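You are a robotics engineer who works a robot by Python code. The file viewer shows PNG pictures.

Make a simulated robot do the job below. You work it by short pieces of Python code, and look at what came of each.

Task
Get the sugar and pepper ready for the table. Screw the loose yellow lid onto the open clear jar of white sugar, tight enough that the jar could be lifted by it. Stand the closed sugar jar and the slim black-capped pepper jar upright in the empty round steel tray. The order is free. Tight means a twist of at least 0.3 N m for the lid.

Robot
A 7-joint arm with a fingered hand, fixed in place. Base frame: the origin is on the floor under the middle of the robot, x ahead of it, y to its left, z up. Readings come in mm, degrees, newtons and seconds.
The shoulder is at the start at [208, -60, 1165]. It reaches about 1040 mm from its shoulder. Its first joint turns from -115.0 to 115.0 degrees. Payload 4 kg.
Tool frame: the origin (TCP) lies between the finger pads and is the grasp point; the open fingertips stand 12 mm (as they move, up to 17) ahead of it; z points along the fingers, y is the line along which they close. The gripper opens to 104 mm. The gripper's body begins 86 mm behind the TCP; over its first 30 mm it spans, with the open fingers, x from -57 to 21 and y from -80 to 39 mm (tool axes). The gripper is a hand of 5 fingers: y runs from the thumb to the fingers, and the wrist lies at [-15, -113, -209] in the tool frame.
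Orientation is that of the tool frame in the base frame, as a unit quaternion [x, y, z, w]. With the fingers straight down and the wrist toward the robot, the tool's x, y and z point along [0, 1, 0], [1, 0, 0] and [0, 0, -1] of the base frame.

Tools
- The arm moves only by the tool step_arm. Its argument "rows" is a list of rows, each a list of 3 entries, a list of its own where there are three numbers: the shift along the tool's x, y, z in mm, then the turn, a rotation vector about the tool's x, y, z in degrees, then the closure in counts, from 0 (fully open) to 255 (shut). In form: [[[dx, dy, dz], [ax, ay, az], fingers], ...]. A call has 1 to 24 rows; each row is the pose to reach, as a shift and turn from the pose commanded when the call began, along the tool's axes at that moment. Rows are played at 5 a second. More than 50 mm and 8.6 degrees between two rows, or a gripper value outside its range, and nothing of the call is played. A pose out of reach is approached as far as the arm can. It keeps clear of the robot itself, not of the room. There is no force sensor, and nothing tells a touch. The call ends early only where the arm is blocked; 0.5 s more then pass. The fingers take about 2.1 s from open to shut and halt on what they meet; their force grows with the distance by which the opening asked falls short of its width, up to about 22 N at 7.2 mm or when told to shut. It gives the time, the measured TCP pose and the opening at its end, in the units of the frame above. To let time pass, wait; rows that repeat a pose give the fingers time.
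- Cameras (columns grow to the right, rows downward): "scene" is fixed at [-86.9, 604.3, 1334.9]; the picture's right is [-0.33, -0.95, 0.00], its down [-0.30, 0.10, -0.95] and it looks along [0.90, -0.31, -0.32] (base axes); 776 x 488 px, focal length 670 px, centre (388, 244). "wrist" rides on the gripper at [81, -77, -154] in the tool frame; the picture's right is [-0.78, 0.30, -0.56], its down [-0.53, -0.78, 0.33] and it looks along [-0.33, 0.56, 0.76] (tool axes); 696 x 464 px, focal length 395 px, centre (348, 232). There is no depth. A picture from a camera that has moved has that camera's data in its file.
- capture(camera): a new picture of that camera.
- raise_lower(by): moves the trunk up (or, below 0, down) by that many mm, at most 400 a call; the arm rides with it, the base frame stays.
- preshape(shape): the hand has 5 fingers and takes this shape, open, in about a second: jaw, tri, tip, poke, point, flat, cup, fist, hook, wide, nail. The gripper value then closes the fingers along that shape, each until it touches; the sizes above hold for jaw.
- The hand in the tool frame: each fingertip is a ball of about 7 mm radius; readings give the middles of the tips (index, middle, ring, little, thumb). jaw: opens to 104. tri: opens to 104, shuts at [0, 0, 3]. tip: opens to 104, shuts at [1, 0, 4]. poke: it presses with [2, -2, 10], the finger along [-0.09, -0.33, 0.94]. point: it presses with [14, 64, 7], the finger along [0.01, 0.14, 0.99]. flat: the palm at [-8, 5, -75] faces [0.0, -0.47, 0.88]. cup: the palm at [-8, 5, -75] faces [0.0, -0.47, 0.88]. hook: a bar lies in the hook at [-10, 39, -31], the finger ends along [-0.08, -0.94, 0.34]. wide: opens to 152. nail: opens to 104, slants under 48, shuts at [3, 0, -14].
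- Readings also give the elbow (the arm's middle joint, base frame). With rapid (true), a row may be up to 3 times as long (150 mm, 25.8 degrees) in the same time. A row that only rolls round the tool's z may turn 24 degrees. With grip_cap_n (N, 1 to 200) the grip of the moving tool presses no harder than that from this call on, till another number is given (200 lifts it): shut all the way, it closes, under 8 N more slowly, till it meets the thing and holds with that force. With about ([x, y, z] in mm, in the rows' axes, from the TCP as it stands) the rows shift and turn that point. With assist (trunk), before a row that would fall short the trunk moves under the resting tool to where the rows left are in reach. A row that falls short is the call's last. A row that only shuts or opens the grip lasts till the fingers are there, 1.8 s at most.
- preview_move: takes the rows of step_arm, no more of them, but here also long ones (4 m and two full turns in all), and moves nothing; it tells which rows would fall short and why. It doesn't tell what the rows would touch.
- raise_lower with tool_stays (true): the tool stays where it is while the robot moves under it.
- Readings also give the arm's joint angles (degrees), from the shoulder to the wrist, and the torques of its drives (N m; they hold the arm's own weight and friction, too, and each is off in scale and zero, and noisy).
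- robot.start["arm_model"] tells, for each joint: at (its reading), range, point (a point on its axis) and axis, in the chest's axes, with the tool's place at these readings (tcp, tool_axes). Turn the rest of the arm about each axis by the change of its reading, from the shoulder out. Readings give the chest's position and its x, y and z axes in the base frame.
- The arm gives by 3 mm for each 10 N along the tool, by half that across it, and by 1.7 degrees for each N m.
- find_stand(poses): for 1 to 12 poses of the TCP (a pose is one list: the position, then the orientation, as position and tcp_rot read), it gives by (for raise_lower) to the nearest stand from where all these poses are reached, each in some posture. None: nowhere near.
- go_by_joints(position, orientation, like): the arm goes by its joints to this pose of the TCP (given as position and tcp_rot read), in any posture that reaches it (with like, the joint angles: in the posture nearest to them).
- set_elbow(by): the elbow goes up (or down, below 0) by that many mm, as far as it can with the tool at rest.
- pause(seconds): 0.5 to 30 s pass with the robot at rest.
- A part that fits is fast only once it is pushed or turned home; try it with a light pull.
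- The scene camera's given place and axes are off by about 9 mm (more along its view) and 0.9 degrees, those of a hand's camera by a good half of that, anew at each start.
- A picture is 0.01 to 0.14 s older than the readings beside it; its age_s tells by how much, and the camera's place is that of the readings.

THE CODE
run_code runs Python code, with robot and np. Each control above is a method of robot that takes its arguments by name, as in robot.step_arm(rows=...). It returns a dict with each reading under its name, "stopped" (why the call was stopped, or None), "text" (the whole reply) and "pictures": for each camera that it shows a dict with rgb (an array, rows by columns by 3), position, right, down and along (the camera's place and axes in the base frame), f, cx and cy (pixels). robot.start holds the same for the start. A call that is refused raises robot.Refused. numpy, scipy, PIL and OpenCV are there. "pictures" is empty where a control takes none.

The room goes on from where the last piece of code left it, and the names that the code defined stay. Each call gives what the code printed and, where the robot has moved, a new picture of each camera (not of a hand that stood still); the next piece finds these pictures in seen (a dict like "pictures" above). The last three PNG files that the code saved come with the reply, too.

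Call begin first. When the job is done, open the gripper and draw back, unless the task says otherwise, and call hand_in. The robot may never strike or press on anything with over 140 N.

Request:
begin()

```text
The code runs in /workdir/runs/start0.
t: 0.0
position: [728.6, -107.2, 1167.6]
tcp_rot: [0.707, 0.707, 0.0, 0.0]
gripper_width: 103.8
shape: jaw
fingertips: [[6.1, 57.8, 2.5], [-10.4, 59.0, 4.1], [-28.2, 58.4, -0.3], [-42.6, 56.3, -19.5], [0.2, -58.5, 2.7]]
joint angles: [24.8, 7.5, 17.3, 121.4, 10.6, 15.0, -17.7]
joint torques: [-0.42, -13.87, -0.23, -9.59, 0.24, -0.89, -0.18]
elbow: [299.1, -88.2, 1579.7]
trunk travel left (down, up): [-700.0, 210.0]
chest position: [207.9, -0.7, 1164.7]
chest axes: [[1.0, 0.0, -0.0008], [0.0, 1.0, 0.0003], [0.0008, -0.0003, 1.0]]
at 0 s; pictures: scene, wrist
```

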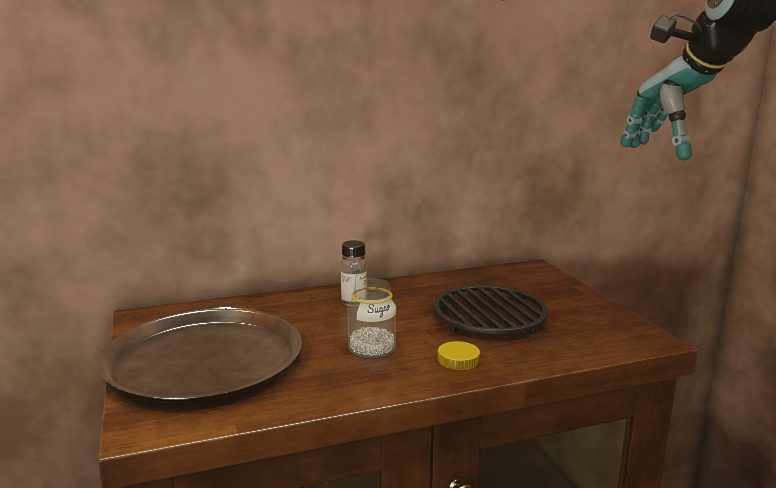

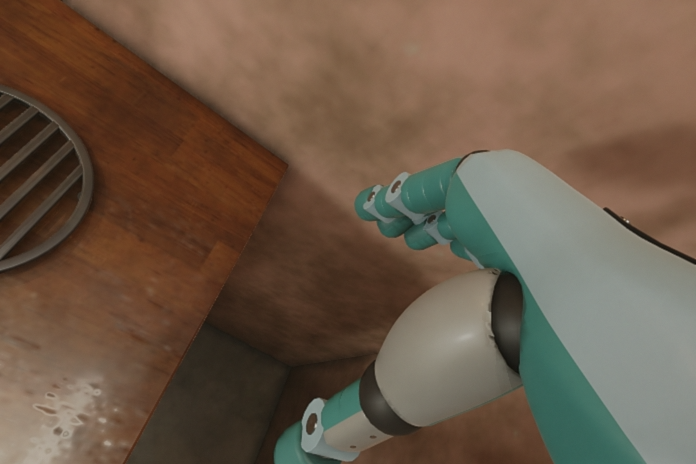

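```python
import numpy as np, cv2
from PIL import Image
s=robot.start
for k,v in s.items():
    if k!='pictures': print(k, v)
for c,p in s['pictures'].items():
    print(c,{k:v for k,v in p.items() if k!='rgb'})
im=s['pictures']['scene']['rgb']
Image.fromarray(im[220:400,310:500]).resize((1140,1080),Image.BICUBIC).save('a.png')
Image.fromarray(im[240:488,80:720]).resize((1600,620),Image.BICUBIC).save('b.png')
```

```text
stopped None
text t: 0.0
position: [728.6, -107.2, 1167.6]
tcp_rot: [0.707, 0.707, 0.0, 0.0]
gripper_width: 103.8
shape: jaw
fingertips: [[6.1, 57.8, 2.5], [-10.4, 59.0, 4.1], [-28.2, 58.4, -0.3], [-42.6, 56.3, -19.5], [0.2, -58.5, 2.7]]
joint angles: [24.8, 7.5, 17.3, 121.4, 10.6, 15.0, -17.7]
joint torques: [-0.42, -13.87, -0.23, -9.59, 0.24, -0.89, -0.18]
elbow: [299.1, -88.2, 1579.7]
trunk travel left (down, up): [-700.0, 210.0]
chest position: [207.9, -0.7, 1164.7]
chest axes: [[1.0, 0.0, -0.0008], [0.0, 1.0, 0.0003], [0.0008, -0.0003, 1.0]]
t 0.0
position [728.6, -107.2, 1167.6]
tcp_rot [0.707, 0.707, 0.0, 0.0]
gripper_width 103.8
shape jaw
fingertips [[6.1, 57.8, 2.5], [-10.4, 59.0, 4.1], [-28.2, 58.4, -0.3], [-42.6, 56.3, -19.5], [0.2, -58.5, 2.7]]
joint angles [24.8, 7.5, 17.3, 121.4, 10.6, 15.0, -17.7]
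joint torques [-0.42, -13.87, -0.23, -9.59, 0.24, -0.89, -0.18]
elbow [299.1, -88.2, 1579.7]
trunk travel left (down, up) [-700.0, 210.0]
chest position [207.9, -0.7, 1164.7]
chest axes [[1.0, 0.0, -0.0008], [0.0, 1.0, 0.0003], [0.0008, -0.0003, 1.0]]
arm_model {'at': [24.76, 7.55, 17.31, 121.37, 10.61, 15.0, -17.68], 'range': [[-112.0, 112.0], [-18.0, 155.0], [-147.0, 147.0], [2.0, 147.0], [-164.0, 164.0], [-115.0, 115.0], [-172.0, 172.0]], 'point': [[-0.8, -59.7, -99.5], [-0.9, -59.6, 0.5], [14.2, -66.6, 126.7], [88.7, -87.9, 415.9], [207.0, -101.9, 372.3], [406.1, -122.2, 213.2], [448.2, -122.2, 157.3]], 'axis': [[0.0008, -0.0003, -1.0], [0.4188, 0.9081, 0.0], [0.1185, -0.0547, 0.9914], [0.1318, 0.9905, 0.0389], [0.7786, -0.0792, -0.6225], [0.2426, 0.9529, 0.1822], [0.6022, -0.0007, -0.7983]], 'slides': [False, False, False, False, False, False, False], 'tcp': [519.7, -107.3, 4.0], 'tool_axes': [[0.0002, 1.0, -0.0007], [1.0, -0.0002, 0.0005], [0.0005, -0.0007, -1.0]]}
scene {'position': array([ -86.9,  604.3, 1334.9]), 'right': array([-0.3256, -0.9455,  0.    ]), 'down': array([-0.3007,  0.1035, -0.9481]), 'along': array([ 0.8964, -0.3087, -0.3181]), 'f': 670.4, 'cx': 388.0, 'cy': 244.0, 'age_s': 0.055}
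wrist {'position': array([ 652.4,  -27.7, 1321.6]), 'right': array([ 0.2957, -0.7753,  0.5581]), 'down': array([-0.7774, -0.5348, -0.3312]), 'along': array([ 0.5552, -0.336 , -0.7609]), 'f': 395.2, 'cx': 348.0, 'cy': 232.0, 'age_s': 0.049}
at 0 s; pictures: a.png, b.png
```

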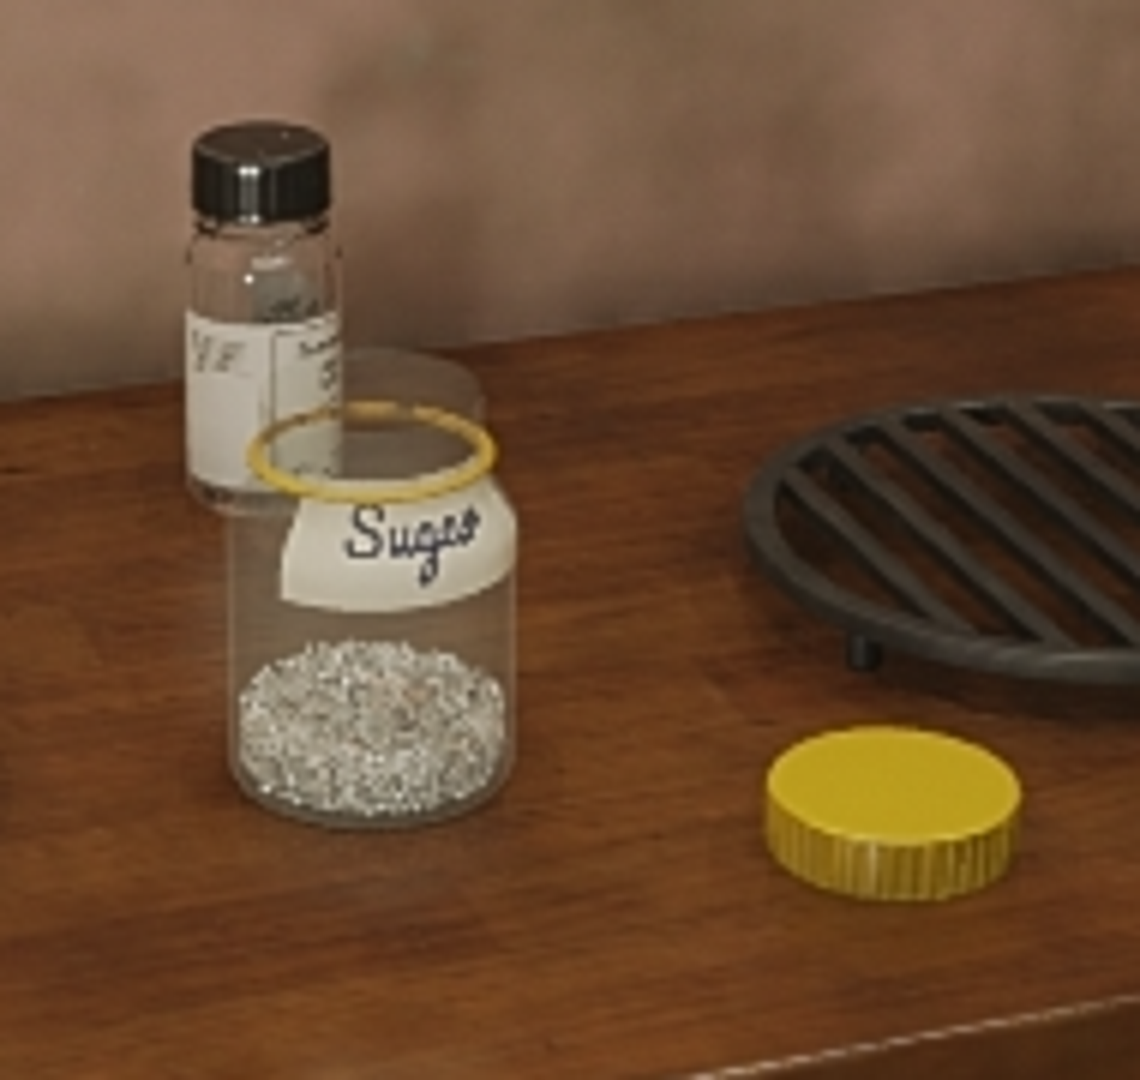

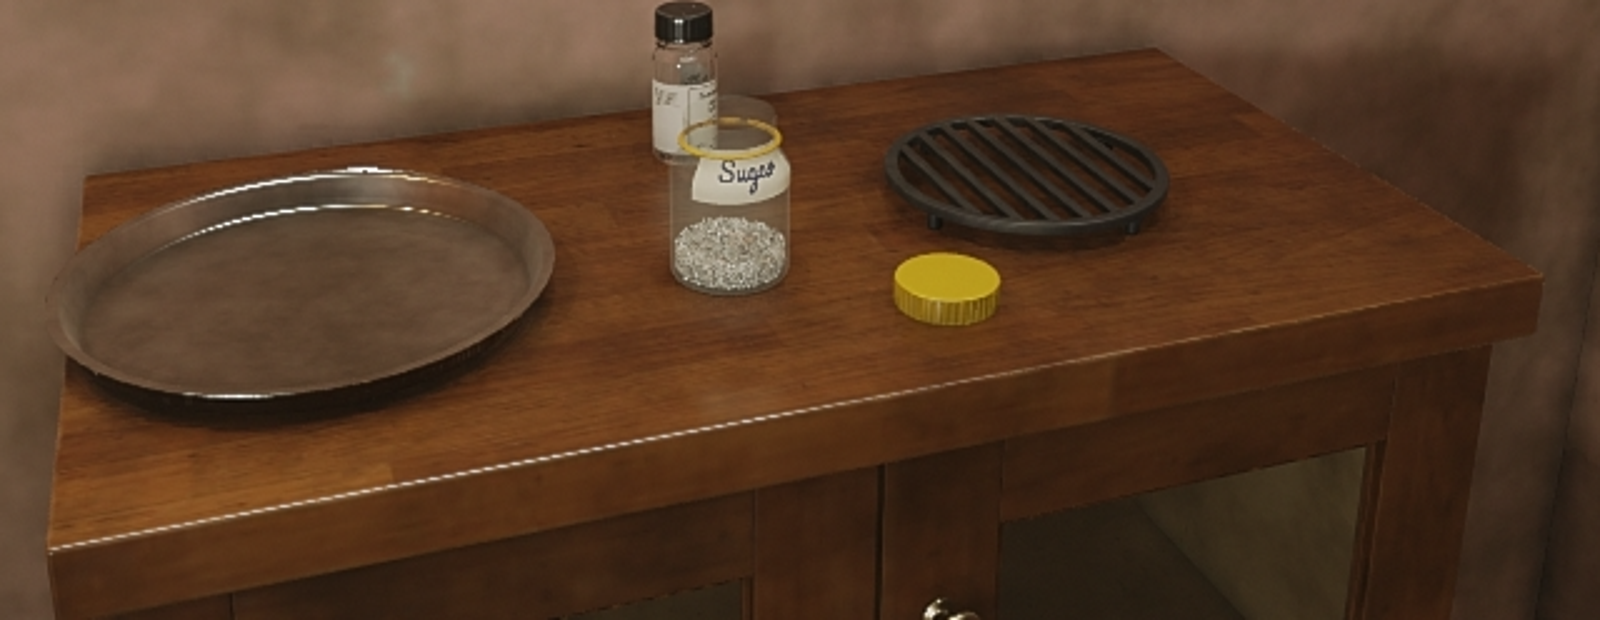

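```python
from scipy.spatial.transform import Rotation as Rot
np.set_printoptions(precision=2,suppress=True,linewidth=150)
def ray(p,u,v):
    d=np.array(p['along'])+np.array(p['right'])*(u-p['cx'])/p['f']+np.array(p['down'])*(v-p['cy'])/p['f']
    return np.array(p['position'],float),d/np.linalg.norm(d)
def onz(p,u,v,z):
    o,d=ray(p,u,v); return o+d*(z-o[2])/d[2]
def proj(p,X):
    X=np.asarray(X,float)-p['position']
    z=X@p['along']
    return np.stack([p['cx']+p['f']*(X@p['right'])/z,p['cy']+p['f']*(X@p['down'])/z],-1)
def tri(obs):
    A=np.zeros((3,3));b=np.zeros(3)
    for p,u,v in obs:
        o,d=ray(p,u,v);M=np.eye(3)-np.outer(d,d);A+=M;b+=M@o
    X=np.linalg.solve(A,b)
    return X,[np.round(proj(p,X)-[u,v],1) for p,u,v in obs]
S0=s['pictures']['scene'];W0=s['pictures']['wrist']
X,r=tri([(S0,543,259),(W0,288,166)]);print(X,r)
z=X[2]
for n,(u,v) in dict(c1=(697,350),c2=(99,459),c3=(114,311),jar=(372,347),lid=(458.5,360),pep=(354,299),tray=(203,362),triv=(491,320)).items():
    print(n,onz(S0,u,v,z))
```

```text
[1009.52 -100.87  879.02] [array([-0.7, -0.3]), array([0.2, 1.1])]
c1 [ 593.77 -104.96  879.02]
c2 [602.11 701.08 879.02]
c3 [1016.68  701.56  879.02]
jar [756.48 338.66 879.02]
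lid [679.09 235.34 879.02]
pep [935.96 313.81 879.02]
tray [790.42 576.51 879.02]
triv [783.22 130.58 879.02]
at 0 s; pictures: none, as the robot has not moved
```

```python
import time
R0=Rot.from_quat([0.70710678,0.70710678,0,0])
def Ryaw(a): return Rot.from_euler('z',a,degrees=True)*R0
class St: pass
st=St(); st.p=np.array(s['position'],float); st.R=R0; st.g=0; st.last=s
LOG=[]
def show(r,full=False):
    Rm=Rot.from_quat(r['tcp_rot'])
    e=(Rm*st.R.inv()).as_rotvec(degrees=True)
    print('t',r['t'],'pos',r['position'],'err',np.array(r['position'])-st.p,'roterr',e,'w',r['gripper_width'],'stopped',r['stopped'])
    print('   q',r['joint angles'],'tau',r['joint torques'],'elbow',r['elbow'])
    if full: print('   tips',r['fingertips'])
def play(poses,verbose=True,**kw):
    # poses: list of (p,R,g) absolute
    r=None
    for i in range(0,len(poses),24):
        ch=poses[i:i+24]
        rows=[[list(map(float,st.R.inv().apply(p-st.p))),list(map(float,(st.R.inv()*R).as_rotvec(degrees=True))),int(g)] for p,R,g in ch]
        r=robot.step_arm(rows=rows,**kw)
        st.p,st.R,st.g=np.array(ch[-1][0],float),ch[-1][1],ch[-1][2]
        st.last=r; LOG.append({k:v for k,v in r.items() if k!='pictures'})
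        if r['stopped']:
            print('STOPPED',r['text']); break
    if verbose: show(r)
    return r
def path(p=None,R=None,g=None,v=30,w=6,p0=None,R0_=None):
    p0=st.p if p0 is None else np.array(p0,float); Ra=st.R if R0_ is None else R0_
    p=p0 if p is None else np.array(p,float); R=Ra if R is None else R; g=st.g if g is None else g
    rv=(R*Ra.inv()).as_rotvec()
    n=max(1,int(np.ceil(max(np.linalg.norm(p-p0)/v,np.degrees(np.linalg.norm(rv))/w))))
    return [(p0+(p-p0)*k/n,Rot.from_rotvec(rv*k/n)*Ra,g) for k in range(1,n+1)]
def move(p=None,R=None,g=None,v=30,w=6,verbose=True,**kw):
    return play(path(p,R,g,v,w),verbose=verbose,**kw)
def preview(poses):
    rows=[[list(map(float,st.R.inv().apply(p-st.p))),list(map(float,(st.R.inv()*R).as_rotvec(degrees=True))),int(g)] for p,R,g in poses]
    return robot.preview_move(rows=rows)
VIEWS={}
def snap(name,cam='wrist'):
    r=robot.capture(camera=cam); p=r['pictures'][cam]
    p=dict(p); p['tcp']=np.array(st.last['position'],float); p['R']=Rot.from_quat(st.last['tcp_rot']); p['tips']=np.array(st.last['fingertips'])
    VIEWS[name]=p; return p
def crop(p,u0,v0,u1,v1,k,fn,pts=None):
    im=Image.fromarray(p['rgb'][v0:v1,u0:u1]).resize(((u1-u0)*k,(v1-v0)*k),Image.BICUBIC)
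    a=np.array(im)
    if pts is not None:
        for u,v in pts:
            cv2.circle(a,(int(round((u-u0)*k)),int(round((v-v0)*k))),1,(0,255,0),-1)
    Image.fromarray(a).save(fn)
print(preview(path([660,230,1130],R0))['text'])
r=move([660,230,1130],R0)
print(r.keys(), r['pictures'].keys())
p=snap('w1')
```

```text
every row is in reach
fingertips at the last pose, as now bent (base frame): [[718.0, 235.0, 1127.0], [719.0, 218.0, 1126.0], [719.0, 201.0, 1130.0], [717.0, 187.0, 1149.0], [601.0, 230.0, 1128.0]]
t 3.8 pos [660.8, 229.3, 1130.9] err [ 0.8 -0.7  0.9] roterr [0. 0. 0.] w 103.8 stopped None
   q [-37.6, 13.0, 1.7, 120.3, -55.9, 27.7, 85.5] tau [0.29, -16.54, 0.14, -8.51, -0.19, -0.01, -0.17] elbow [313.8, 21.8, 1570.9]
dict_keys(['stopped', 'text', 't', 'position', 'tcp_rot', 'gripper_width', 'shape', 'fingertips', 'joint angles', 'joint torques', 'elbow', "joints allow a turn about the tool's z of", 'trunk travel left (down, up)', 'chest position', 'chest axes', 'pictures']) dict_keys([])
at 4 s; pictures: scene, wrist
```

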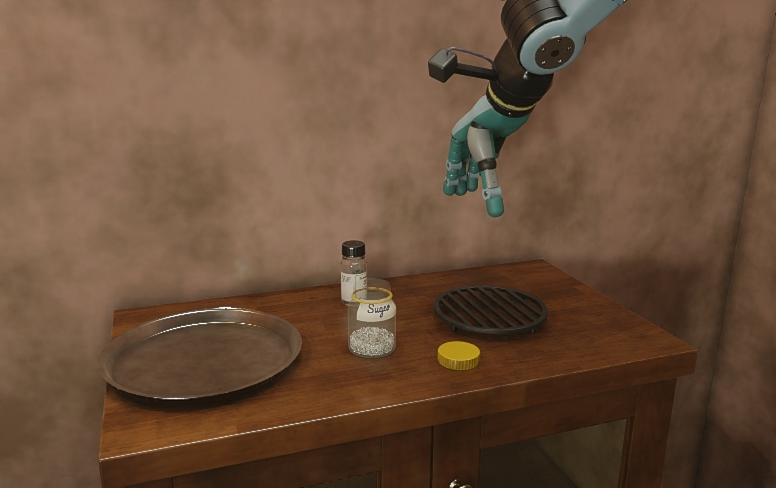

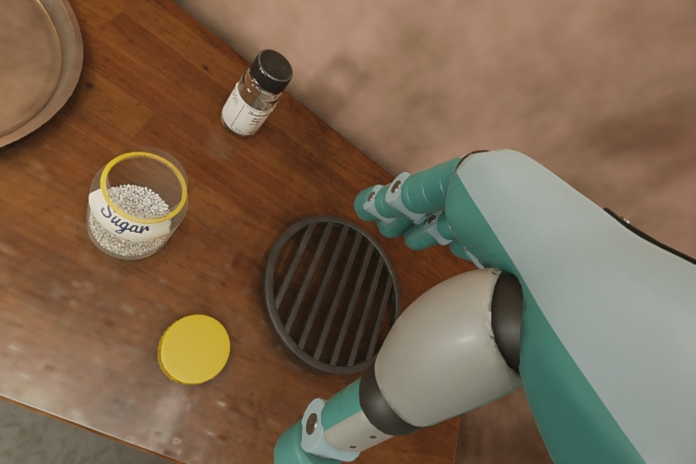

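```python
print(r['text'])
for sign in (1,-1):
    poses=[(np.array([756,339,975.]),Ryaw(sign*a),0) for a in range(0,240,10)]
    print(sign,preview(poses)['text'])
```

```text
t: 3.8
position: [660.8, 229.3, 1130.9]
tcp_rot: [0.707, 0.707, 0.0, 0.0]
gripper_width: 103.8
shape: jaw
fingertips: [[6.1, 57.8, 2.5], [-10.4, 59.0, 4.1], [-28.2, 58.4, -0.3], [-42.6, 56.3, -19.5], [0.2, -58.5, 2.7]]
joint angles: [-37.6, 13.0, 1.7, 120.3, -55.9, 27.7, 85.5]
joint torques: [0.29, -16.54, 0.14, -8.51, -0.19, -0.01, -0.17]
elbow: [313.8, 21.8, 1570.9]
joints allow a turn about the tool's z of: [170.0, -20.0]
trunk travel left (down, up): [-700.0, 210.0]
chest position: [209.8, -0.3, 1164.2]
chest axes: [[1.0, 0.0001, -0.0007], [-0.0001, 1.0, -0.0002], [0.0007, 0.0002, 1.0]]
1 would fall short: row 19, 20, 21, 22 (row 19: joint 6, 7 at its end (1 is at the shoulder); short by 1.0 mm and 32.0 degrees; another posture of the arm reaches the last pose; with assist the robot looks for a place from which the rows are in reach)
fingertips at the last pose, as now bent (base frame): [[723.0, 290.0, 972.0], [710.0, 300.0, 971.0], [697.0, 311.0, 975.0], [686.0, 322.0, 994.0], [794.0, 384.0, 973.0]]
-1 would fall short: row 17, 18, 19, 20 (row 17: joint 6, 7 at its end (1 is at the shoulder); short by 2.0 mm and 10.0 degrees; another posture of the arm reaches the last pose; with assist the robot looks for a place from which the rows are in reach)
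fingertips at the last pose, as now bent (base frame): [[714.0, 379.0, 972.0], [726.0, 391.0, 971.0], [739.0, 402.0, 975.0], [752.0, 410.0, 994.0], [794.0, 293.0, 973.0]]
at 4 s; pictures: scene, wrist
```

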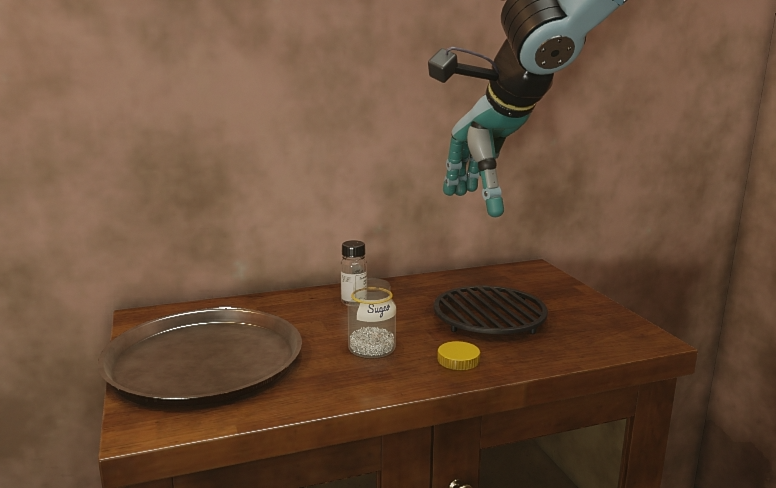

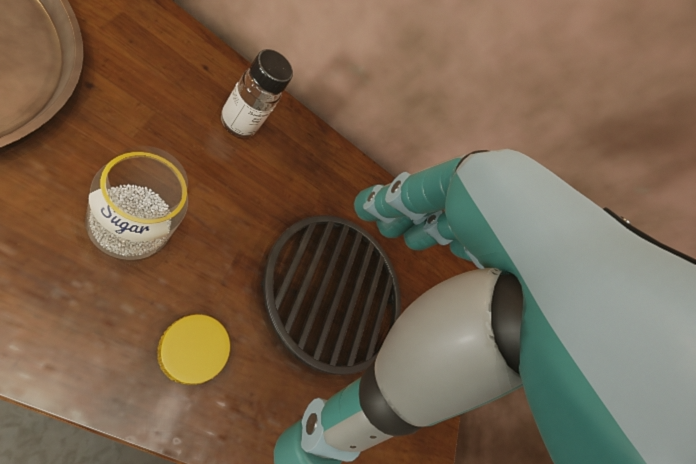

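```python
C=np.array([720,290,0.])
def viewpose(a,off,z):
    o=Rot.from_euler('z',a,degrees=True).apply([off[0],off[1],0])
    return C+o+[0,0,z],Ryaw(a)
names=[]
for nm,a,off,z in [('w2',0,(-30,-40),1060),('w3',45,(-30,-40),1070),('w4',90,(-20,-50),1080),('w5',-45,(-30,-40),1070),('w6',-90,(-30,-50),1080)]:
    p_,R_=viewpose(a,off,z)
    t=preview(path(p_,R_,w=8)[-24:])['text']; print(nm,t.split('\n')[0])
    if not t.startswith('every'): continue
    r=move(p_,R_,w=7); print(r["joints allow a turn about the tool's z of"])
    snap(nm); snap(nm+'s','scene'); names.append(nm)
ims=[VIEWS[n]['rgb'] for n in names]
while len(ims)<6: ims.append(np.zeros_like(ims[0]))
Image.fromarray(np.vstack([np.hstack(ims[0:2]),np.hstack(ims[2:4]),np.hstack(ims[4:6])])).save('a.png')
```

```text
w2 every row is in reach
t 5.0 pos [688.8, 249.7, 1060.1] err [-1.2 -0.3  0.1] roterr [0. 0. 0.] w 103.8 stopped None
   q [-41.7, 23.3, -3.6, 117.9, -68.3, 22.3, 99.8] tau [-0.67, -18.78, -1.07, -8.59, -0.27, 0.02, -0.12] elbow [361.5, 74.2, 1539.5]
[170.0, -30.0]
w3 every row is in reach
t 7.0 pos [727.2, 240.0, 1071.2] err [ 0.13 -0.5   1.2 ] roterr [-0.15 -0.06 -0.28] w 103.8 stopped None
   q [10.9, 32.3, 46.4, 113.3, -56.6, 12.1, 31.2] tau [-0.02, -19.09, 4.55, -8.38, 0.13, -0.67, -0.21] elbow [459.8, -76.9, 1506.4]
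[210.0, -190.0]
w4 every row is in reach
t 9.0 pos [770.3, 269.0, 1079.1] err [ 0.3 -1.  -0.9] roterr [ 0.11 -0.11  0.  ] w 103.8 stopped None
   q [21.4, 67.5, 81.8, 88.9, -47.4, 50.3, -33.9] tau [-0.9, -25.24, 10.95, -5.0, 0.72, -0.74, -0.23] elbow [588.1, -167.1, 1321.8]
[230.0, -120.0]
w5 every row is in reach
t 13.5 pos [670.1, 282.8, 1069.7] err [-0.4  -0.13 -0.3 ] roterr [0.11 0.04 0.03] w 103.8 stopped None
   q [-38.5, 31.4, 12.6, 102.3, -50.7, 62.4, 125.6] tau [-1.05, -22.47, 0.55, -8.6, -0.46, 0.47, -0.07] elbow [399.9, 107.6, 1505.6]
[120.0, -290.0]
w6 every row is in reach
t 15.4 pos [669.8, 319.7, 1080.1] err [-0.2 -0.3  0.1] roterr [ 0.   -0.23  0.23] w 103.8 stopped None
   q [-42.6, 43.4, 8.9, 77.3, -28.8, 90.6, 148.3] tau [-0.39, -27.15, 0.35, -8.79, -0.27, 0.72, -0.16] elbow [438.9, 158.4, 1444.7]
[70.0, -330.0]
at 15 s; pictures: scene, wrist, a.png
```

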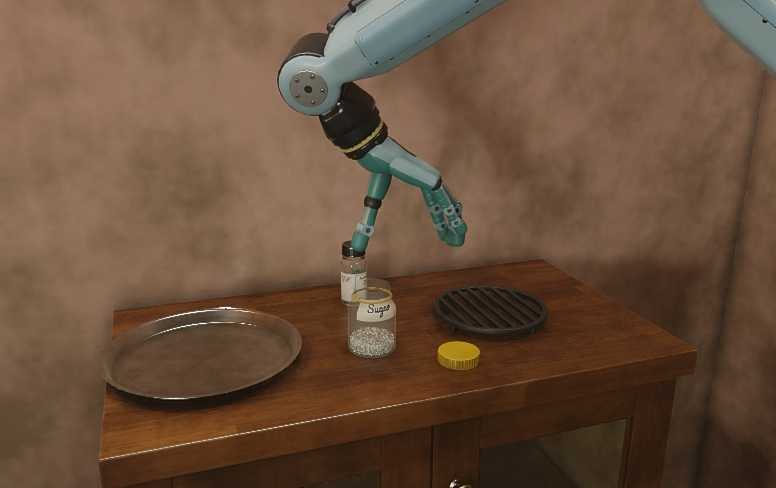

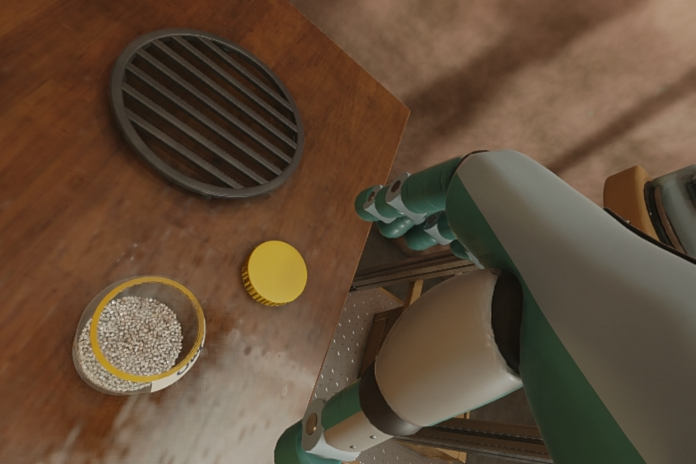

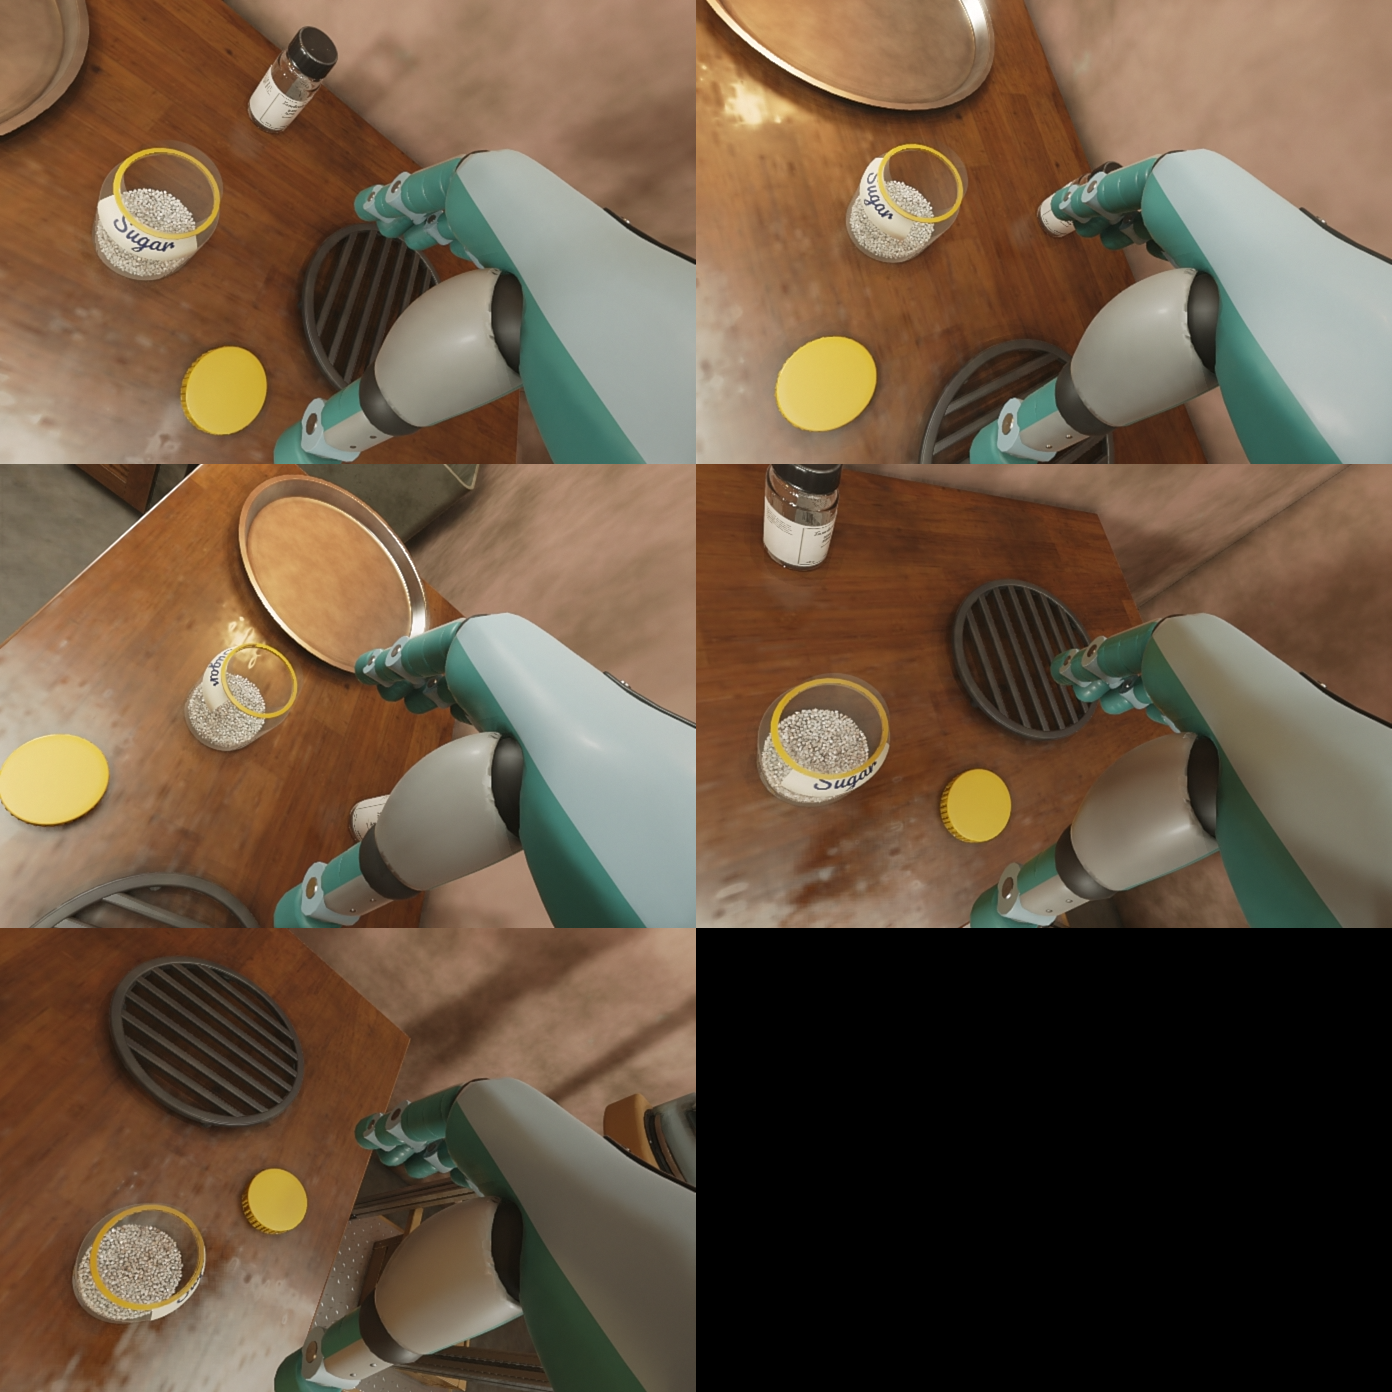

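```python
VIEWS['s0']=dict(S0)
def yellow(rgb):
    a=rgb.astype(float)
    R,G,B=a[...,0],a[...,1],a[...,2]
    return (G-B)-0.9*(R-G)   # high on yellow
def ycontours(p,thr=40,k=4,minarea=200):
    y=yellow(p['rgb']).astype(np.float32)
    yu=cv2.resize(y,None,fx=k,fy=k,interpolation=cv2.INTER_CUBIC)
    m=(yu>thr).astype(np.uint8)
    cs,h=cv2.findContours(m,cv2.RETR_CCOMP,cv2.CHAIN_APPROX_NONE)
    out=[]
    for c,hh in zip(cs,h[0]):
        if cv2.contourArea(c)/k/k>minarea: out.append(((c[:,0,:]+0.5)/k,hh[3]>=0))
    return out
tiles=[]
for n in ['w1','w2','w3','w4','w5','w6']:
    p=VIEWS[n]; y=yellow(p['rgb'])
    tiles.append(np.clip(y[100:464,0:350]*2+40,0,255).astype(np.uint8))
    print(n,[(c.mean(0).round(1),len(c),h) for c,h in ycontours(p)])
Image.fromarray(np.vstack([np.hstack(tiles[:3]),np.hstack(tiles[3:])])).resize((1575,1092)).save('a.png')
crop(VIEWS['w2'],80,125,240,290,6,'b.png')
crop(VIEWS['w3'],130,125,290,290,6,'c.png')
```

```text
w1 [(array([302.6, 452.5]), 703, np.False_), (array([342. , 406.7]), 493, np.False_), (array([193.8, 349.8]), 812, np.False_), (array([419.8, 241.3]), 257, np.False_), (array([364. , 204.2]), 315, np.False_), (array([385.7, 204.4]), 323, np.False_), (array([514.5, 309.2]), 3582, np.False_), (array([143.5, 187.6]), 903, np.False_), (array([144.3, 187.7]), 804, np.True_)]
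w2 [(array([303. , 452.4]), 707, np.False_), (array([342. , 406.6]), 498, np.False_), (array([224. , 390.5]), 994, np.False_), (array([419.1, 239.7]), 294, np.False_), (array([393.2, 226.7]), 330, np.False_), (array([364.5, 204.6]), 334, np.False_), (array([386.4, 204.7]), 343, np.False_), (array([516.2, 311.4]), 3439, np.False_), (array([166.5, 193.6]), 1121, np.False_), (array([167.4, 193.4]), 1005, np.True_)]
w3 [(array([302.8, 451.7]), 728, np.False_), (array([342.3, 405.9]), 514, np.False_), (array([129.9, 383.8]), 1122, np.False_), (array([363.2, 200.3]), 253, np.False_), (array([383.2, 200.5]), 278, np.False_), (array([518.9, 312.5]), 3297, np.False_), (array([224.2, 183.4]), 934, np.False_), (array([224.7, 183.4]), 834, np.True_)]
w4 [(array([296.6, 449.9]), 604, np.False_), (array([342.3, 405.7]), 498, np.False_), (array([570. , 378.2]), 2004, np.False_), (array([ 53.5, 315.4]), 1164, np.False_), (array([259.3, 216.4]), 859, np.False_), (array([259.4, 216.1]), 765, np.True_), (array([459.4, 207.8]), 1458, np.False_)]
w5 [(array([304. , 453.4]), 721, np.False_), (array([341.5, 407.6]), 520, np.False_), (array([574.9, 424.7]), 2278, np.False_), (array([278.1, 343. ]), 895, np.False_), (array([420.3, 240.7]), 282, np.False_), (array([394.6, 229. ]), 326, np.False_), (array([132.7, 265.2]), 1239, np.False_), (array([135.6, 264.5]), 1136, np.True_), (array([476.2, 222.5]), 895, np.False_), (array([429., 183.]), 739, np.False_)]
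w6 [(array([306. , 458.7]), 666, np.False_), (array([141.5, 330.9]), 2135, np.False_), (array([273.4, 276.4]), 846, np.False_), (array([427. , 207.2]), 345, np.False_)]
at 15 s; pictures: a.png, b.png, c.png
```

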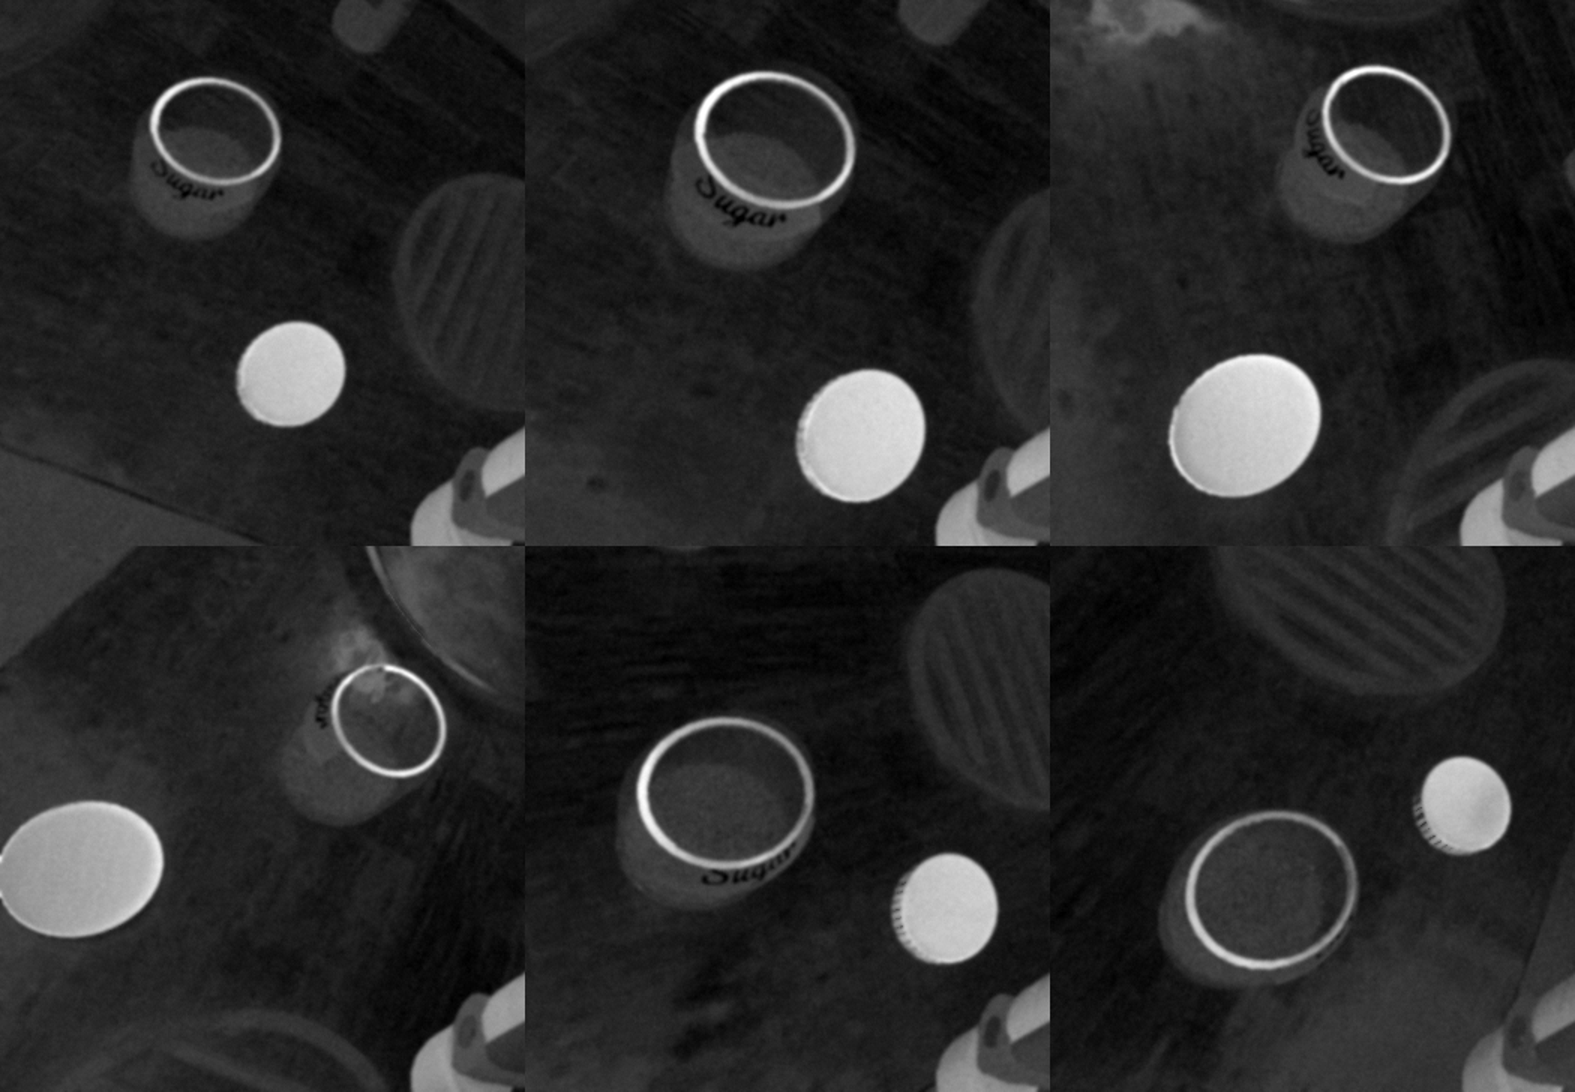

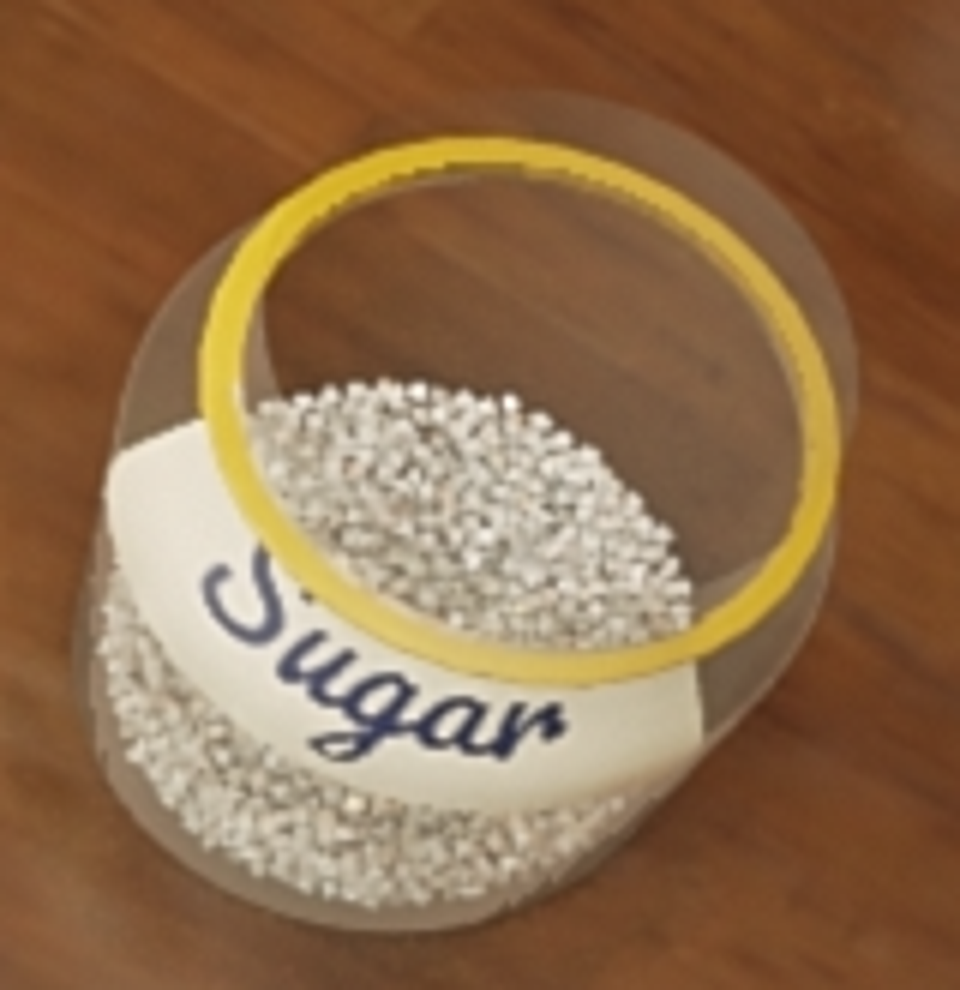

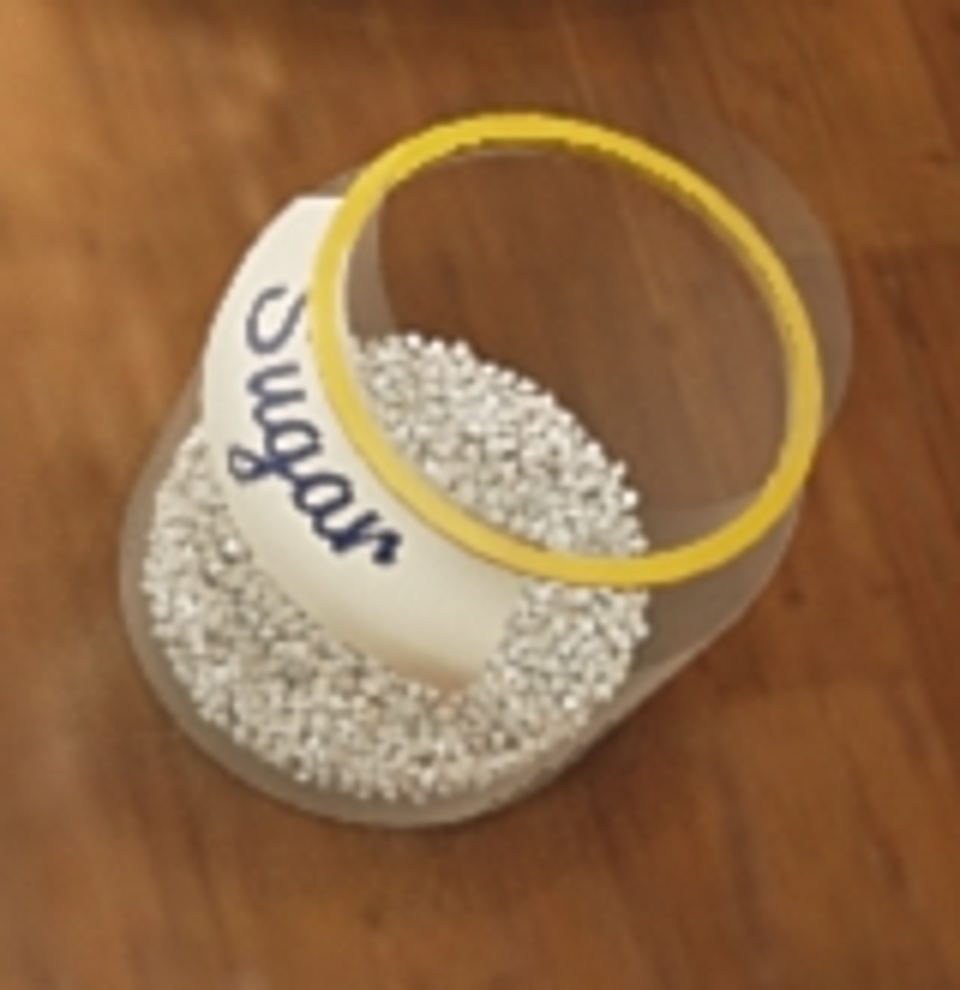

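```python
from scipy.optimize import least_squares
from scipy.ndimage import map_coordinates, gaussian_filter
TH=np.linspace(0,2*np.pi,120,endpoint=False)
def circ(c,r,z=None,n=None):
    c=np.array(c,float)
    if z is not None: c=np.array([c[0],c[1],z])
    e1,e2=np.array([1.,0,0]),np.array([0,1.,0])
    if n is not None:
        n=np.array(n,float)/np.linalg.norm(n); e1=np.cross([0,1.,0],n); e1/=np.linalg.norm(e1); e2=np.cross(n,e1)
    return c+r*(np.outer(np.cos(TH),e1)+np.outer(np.sin(TH),e2))
def corr(p,d):
    # d: 3 shift in camera axes, 3 rotvec (deg) in camera axes
    M=np.stack([p['right'],p['down'],p['along']],1)
    M2=M@Rot.from_rotvec(d[3:6],degrees=True).as_matrix()
    q=dict(p); q['position']=p['position']+M@d[:3]; q['right'],q['down'],q['along']=M2[:,0],M2[:,1],M2[:,2]
    return q
ANG=np.linspace(0,2*np.pi,180,endpoint=False); DIRS=np.stack([np.cos(ANG),np.sin(ANG)],1)
def sdist(pts,model):
    h=(model@DIRS.T).max(0)
    return (pts@DIRS.T-h).max(1)
def ringpts(p,c0,rmin=20,rmax=75):
    y=gaussian_filter(yellow(p['rgb']),0.6); out=[]
    for a in np.linspace(0,2*np.pi,60,endpoint=False):
        rr=np.arange(rmin,rmax,0.25); u=c0[0]+rr*np.cos(a); v=c0[1]+rr*np.sin(a)
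        val=map_coordinates(y,[v-0.5,u-0.5],order=1); i=val.argmax()
        if val[i]<30: continue
        w=np.clip(val-0.55*val[i],0,None)*(abs(rr-rr[i])<5); r_=(w*rr).sum()/w.sum()
        out.append([c0[0]+r_*np.cos(a),c0[1]+r_*np.sin(a)])
    return np.array(out)
rc=dict(w1=(144,188),w2=(167,193),w3=(224,183),w4=(259,216),w5=(134,265),w6=(146,330))
lc=dict(w1=(194,350),w2=(224,390),w3=(130,384),w4=(54,315),w5=(278,343),w6=(273,276))
data={}
for n in rc:
    p=VIEWS[n]
    cs=ycontours(p,45); c=min(cs,key=lambda c:np.linalg.norm(c[0].mean(0)-lc[n]))[0]
    c=c[c[:,0]>2]; c=c[::len(c)//60]
    data[n]=(ringpts(p,rc[n]),c)
p=VIEWS['s0']
cs=ycontours(p,35); c=min(cs,key=lambda c:np.linalg.norm(c[0].mean(0)-(458,355)))[0]; sl=c[::len(c)//60]
def res(x):
    out=[]
    for i,n in enumerate(rc):
        q=corr(corr(VIEWS[n],x[15+6*i:21+6*i]),x[:6])
        rp,lp=data[n]
        out.append(sdist(rp,proj(q,circ(x[6:9],x[9]))))
        out.append(sdist(lp,proj(q,np.vstack([circ(x[10:13],x[13]),circ(x[10:13],x[13],x[12]-x[14])]))))
        out.append(x[15+6*i:18+6*i]/0.5*1.5); out.append(x[18+6*i:21+6*i]/0.12*1.5)
    out.append(x[:3]/4); out.append(x[3:6]/0.5); out.append([(x[14]-16)/1])
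    return np.concatenate(out)
x0=np.r_[np.zeros(6),756,339,960,28,679,235,895,30,16,np.zeros(36)]
sol=least_squares(res,x0,loss='soft_l1',f_scale=0.7)
x=sol.x; print('cam',x[:6],'ring',x[6:10],'lid',x[10:15],'rms',np.sqrt(np.mean(sol.fun**2))); print(x[15:].reshape(-1,6))
cov=np.linalg.inv(sol.jac.T@sol.jac); print(np.sqrt(np.diag(cov))[:15])
DW=x[:6].copy()
```

```text
cam [ 1.53 -2.41  2.34 -0.16  0.27 -0.04] ring [732.26 343.46 987.95  27.26] lid [660.   240.84 918.69  28.72   5.78] rms 0.6308207476970409
[[ 0.02  0.17  0.09 -0.05  0.02 -0.05]
 [-0.1  -0.05  0.34  0.06 -0.   -0.09]
 [-0.13  0.1  -0.08 -0.06 -0.06  0.09]
 [ 0.22 -0.24 -0.04  0.06  0.05  0.11]
 [ 0.11  0.03 -0.03  0.    0.04 -0.03]
 [-0.07 -0.06 -0.14 -0.01 -0.08  0.01]]
[3.22 2.18 4.37 0.3  0.23 0.38 0.6  0.62 6.03 0.28 0.83 0.79 6.41 0.3  0.93]
at 15 s; pictures: none, as the robot has not moved
```

```python
def tile(p,c,h,k,curves=(),pts=()):
    u0,v0=int(c[0]-h),int(c[1]-h)
    im=Image.fromarray(p['rgb']).crop((u0,v0,u0+2*h,v0+2*h)).resize((2*h*k,2*h*k),Image.BICUBIC); a=np.array(im)
    for cv in curves:
        for u,v in cv: cv2.circle(a,(int(round((u-u0)*k)),int(round((v-v0)*k))),1,(0,255,255),-1)
    for u,v in pts: cv2.circle(a,(int(round((u-u0)*k)),int(round((v-v0)*k))),2,(255,0,0),-1)
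    return a
T=[]
for i,n in enumerate(rc):
    q=corr(corr(VIEWS[n],x[15+6*i:21+6*i]),x[:6])
    T.append(tile(q,lc[n],62,4,[proj(q,circ(x[10:13],x[13]))],data[n][1]))
Image.fromarray(np.vstack([np.hstack(T[:3]),np.hstack(T[3:])])).save('a.png')
q=corr(VIEWS['w2'],DW)
tips=q['tcp']+q['R'].apply(q['tips']); print(proj(q,tips), proj(VIEWS['w2'],tips))
crop(q,250,140,500,464,4,'b.png',proj(q,tips))
```

```text
[[360.91 212.76]
 [382.09 228.22]
 [409.83 243.17]
 [452.05 249.31]
 [289.7  445.96]] [[365.34 209.71]
 [386.24 225.13]
 [413.72 239.96]
 [455.68 245.8 ]
 [296.37 438.  ]]
at 15 s; pictures: a.png, b.png
```

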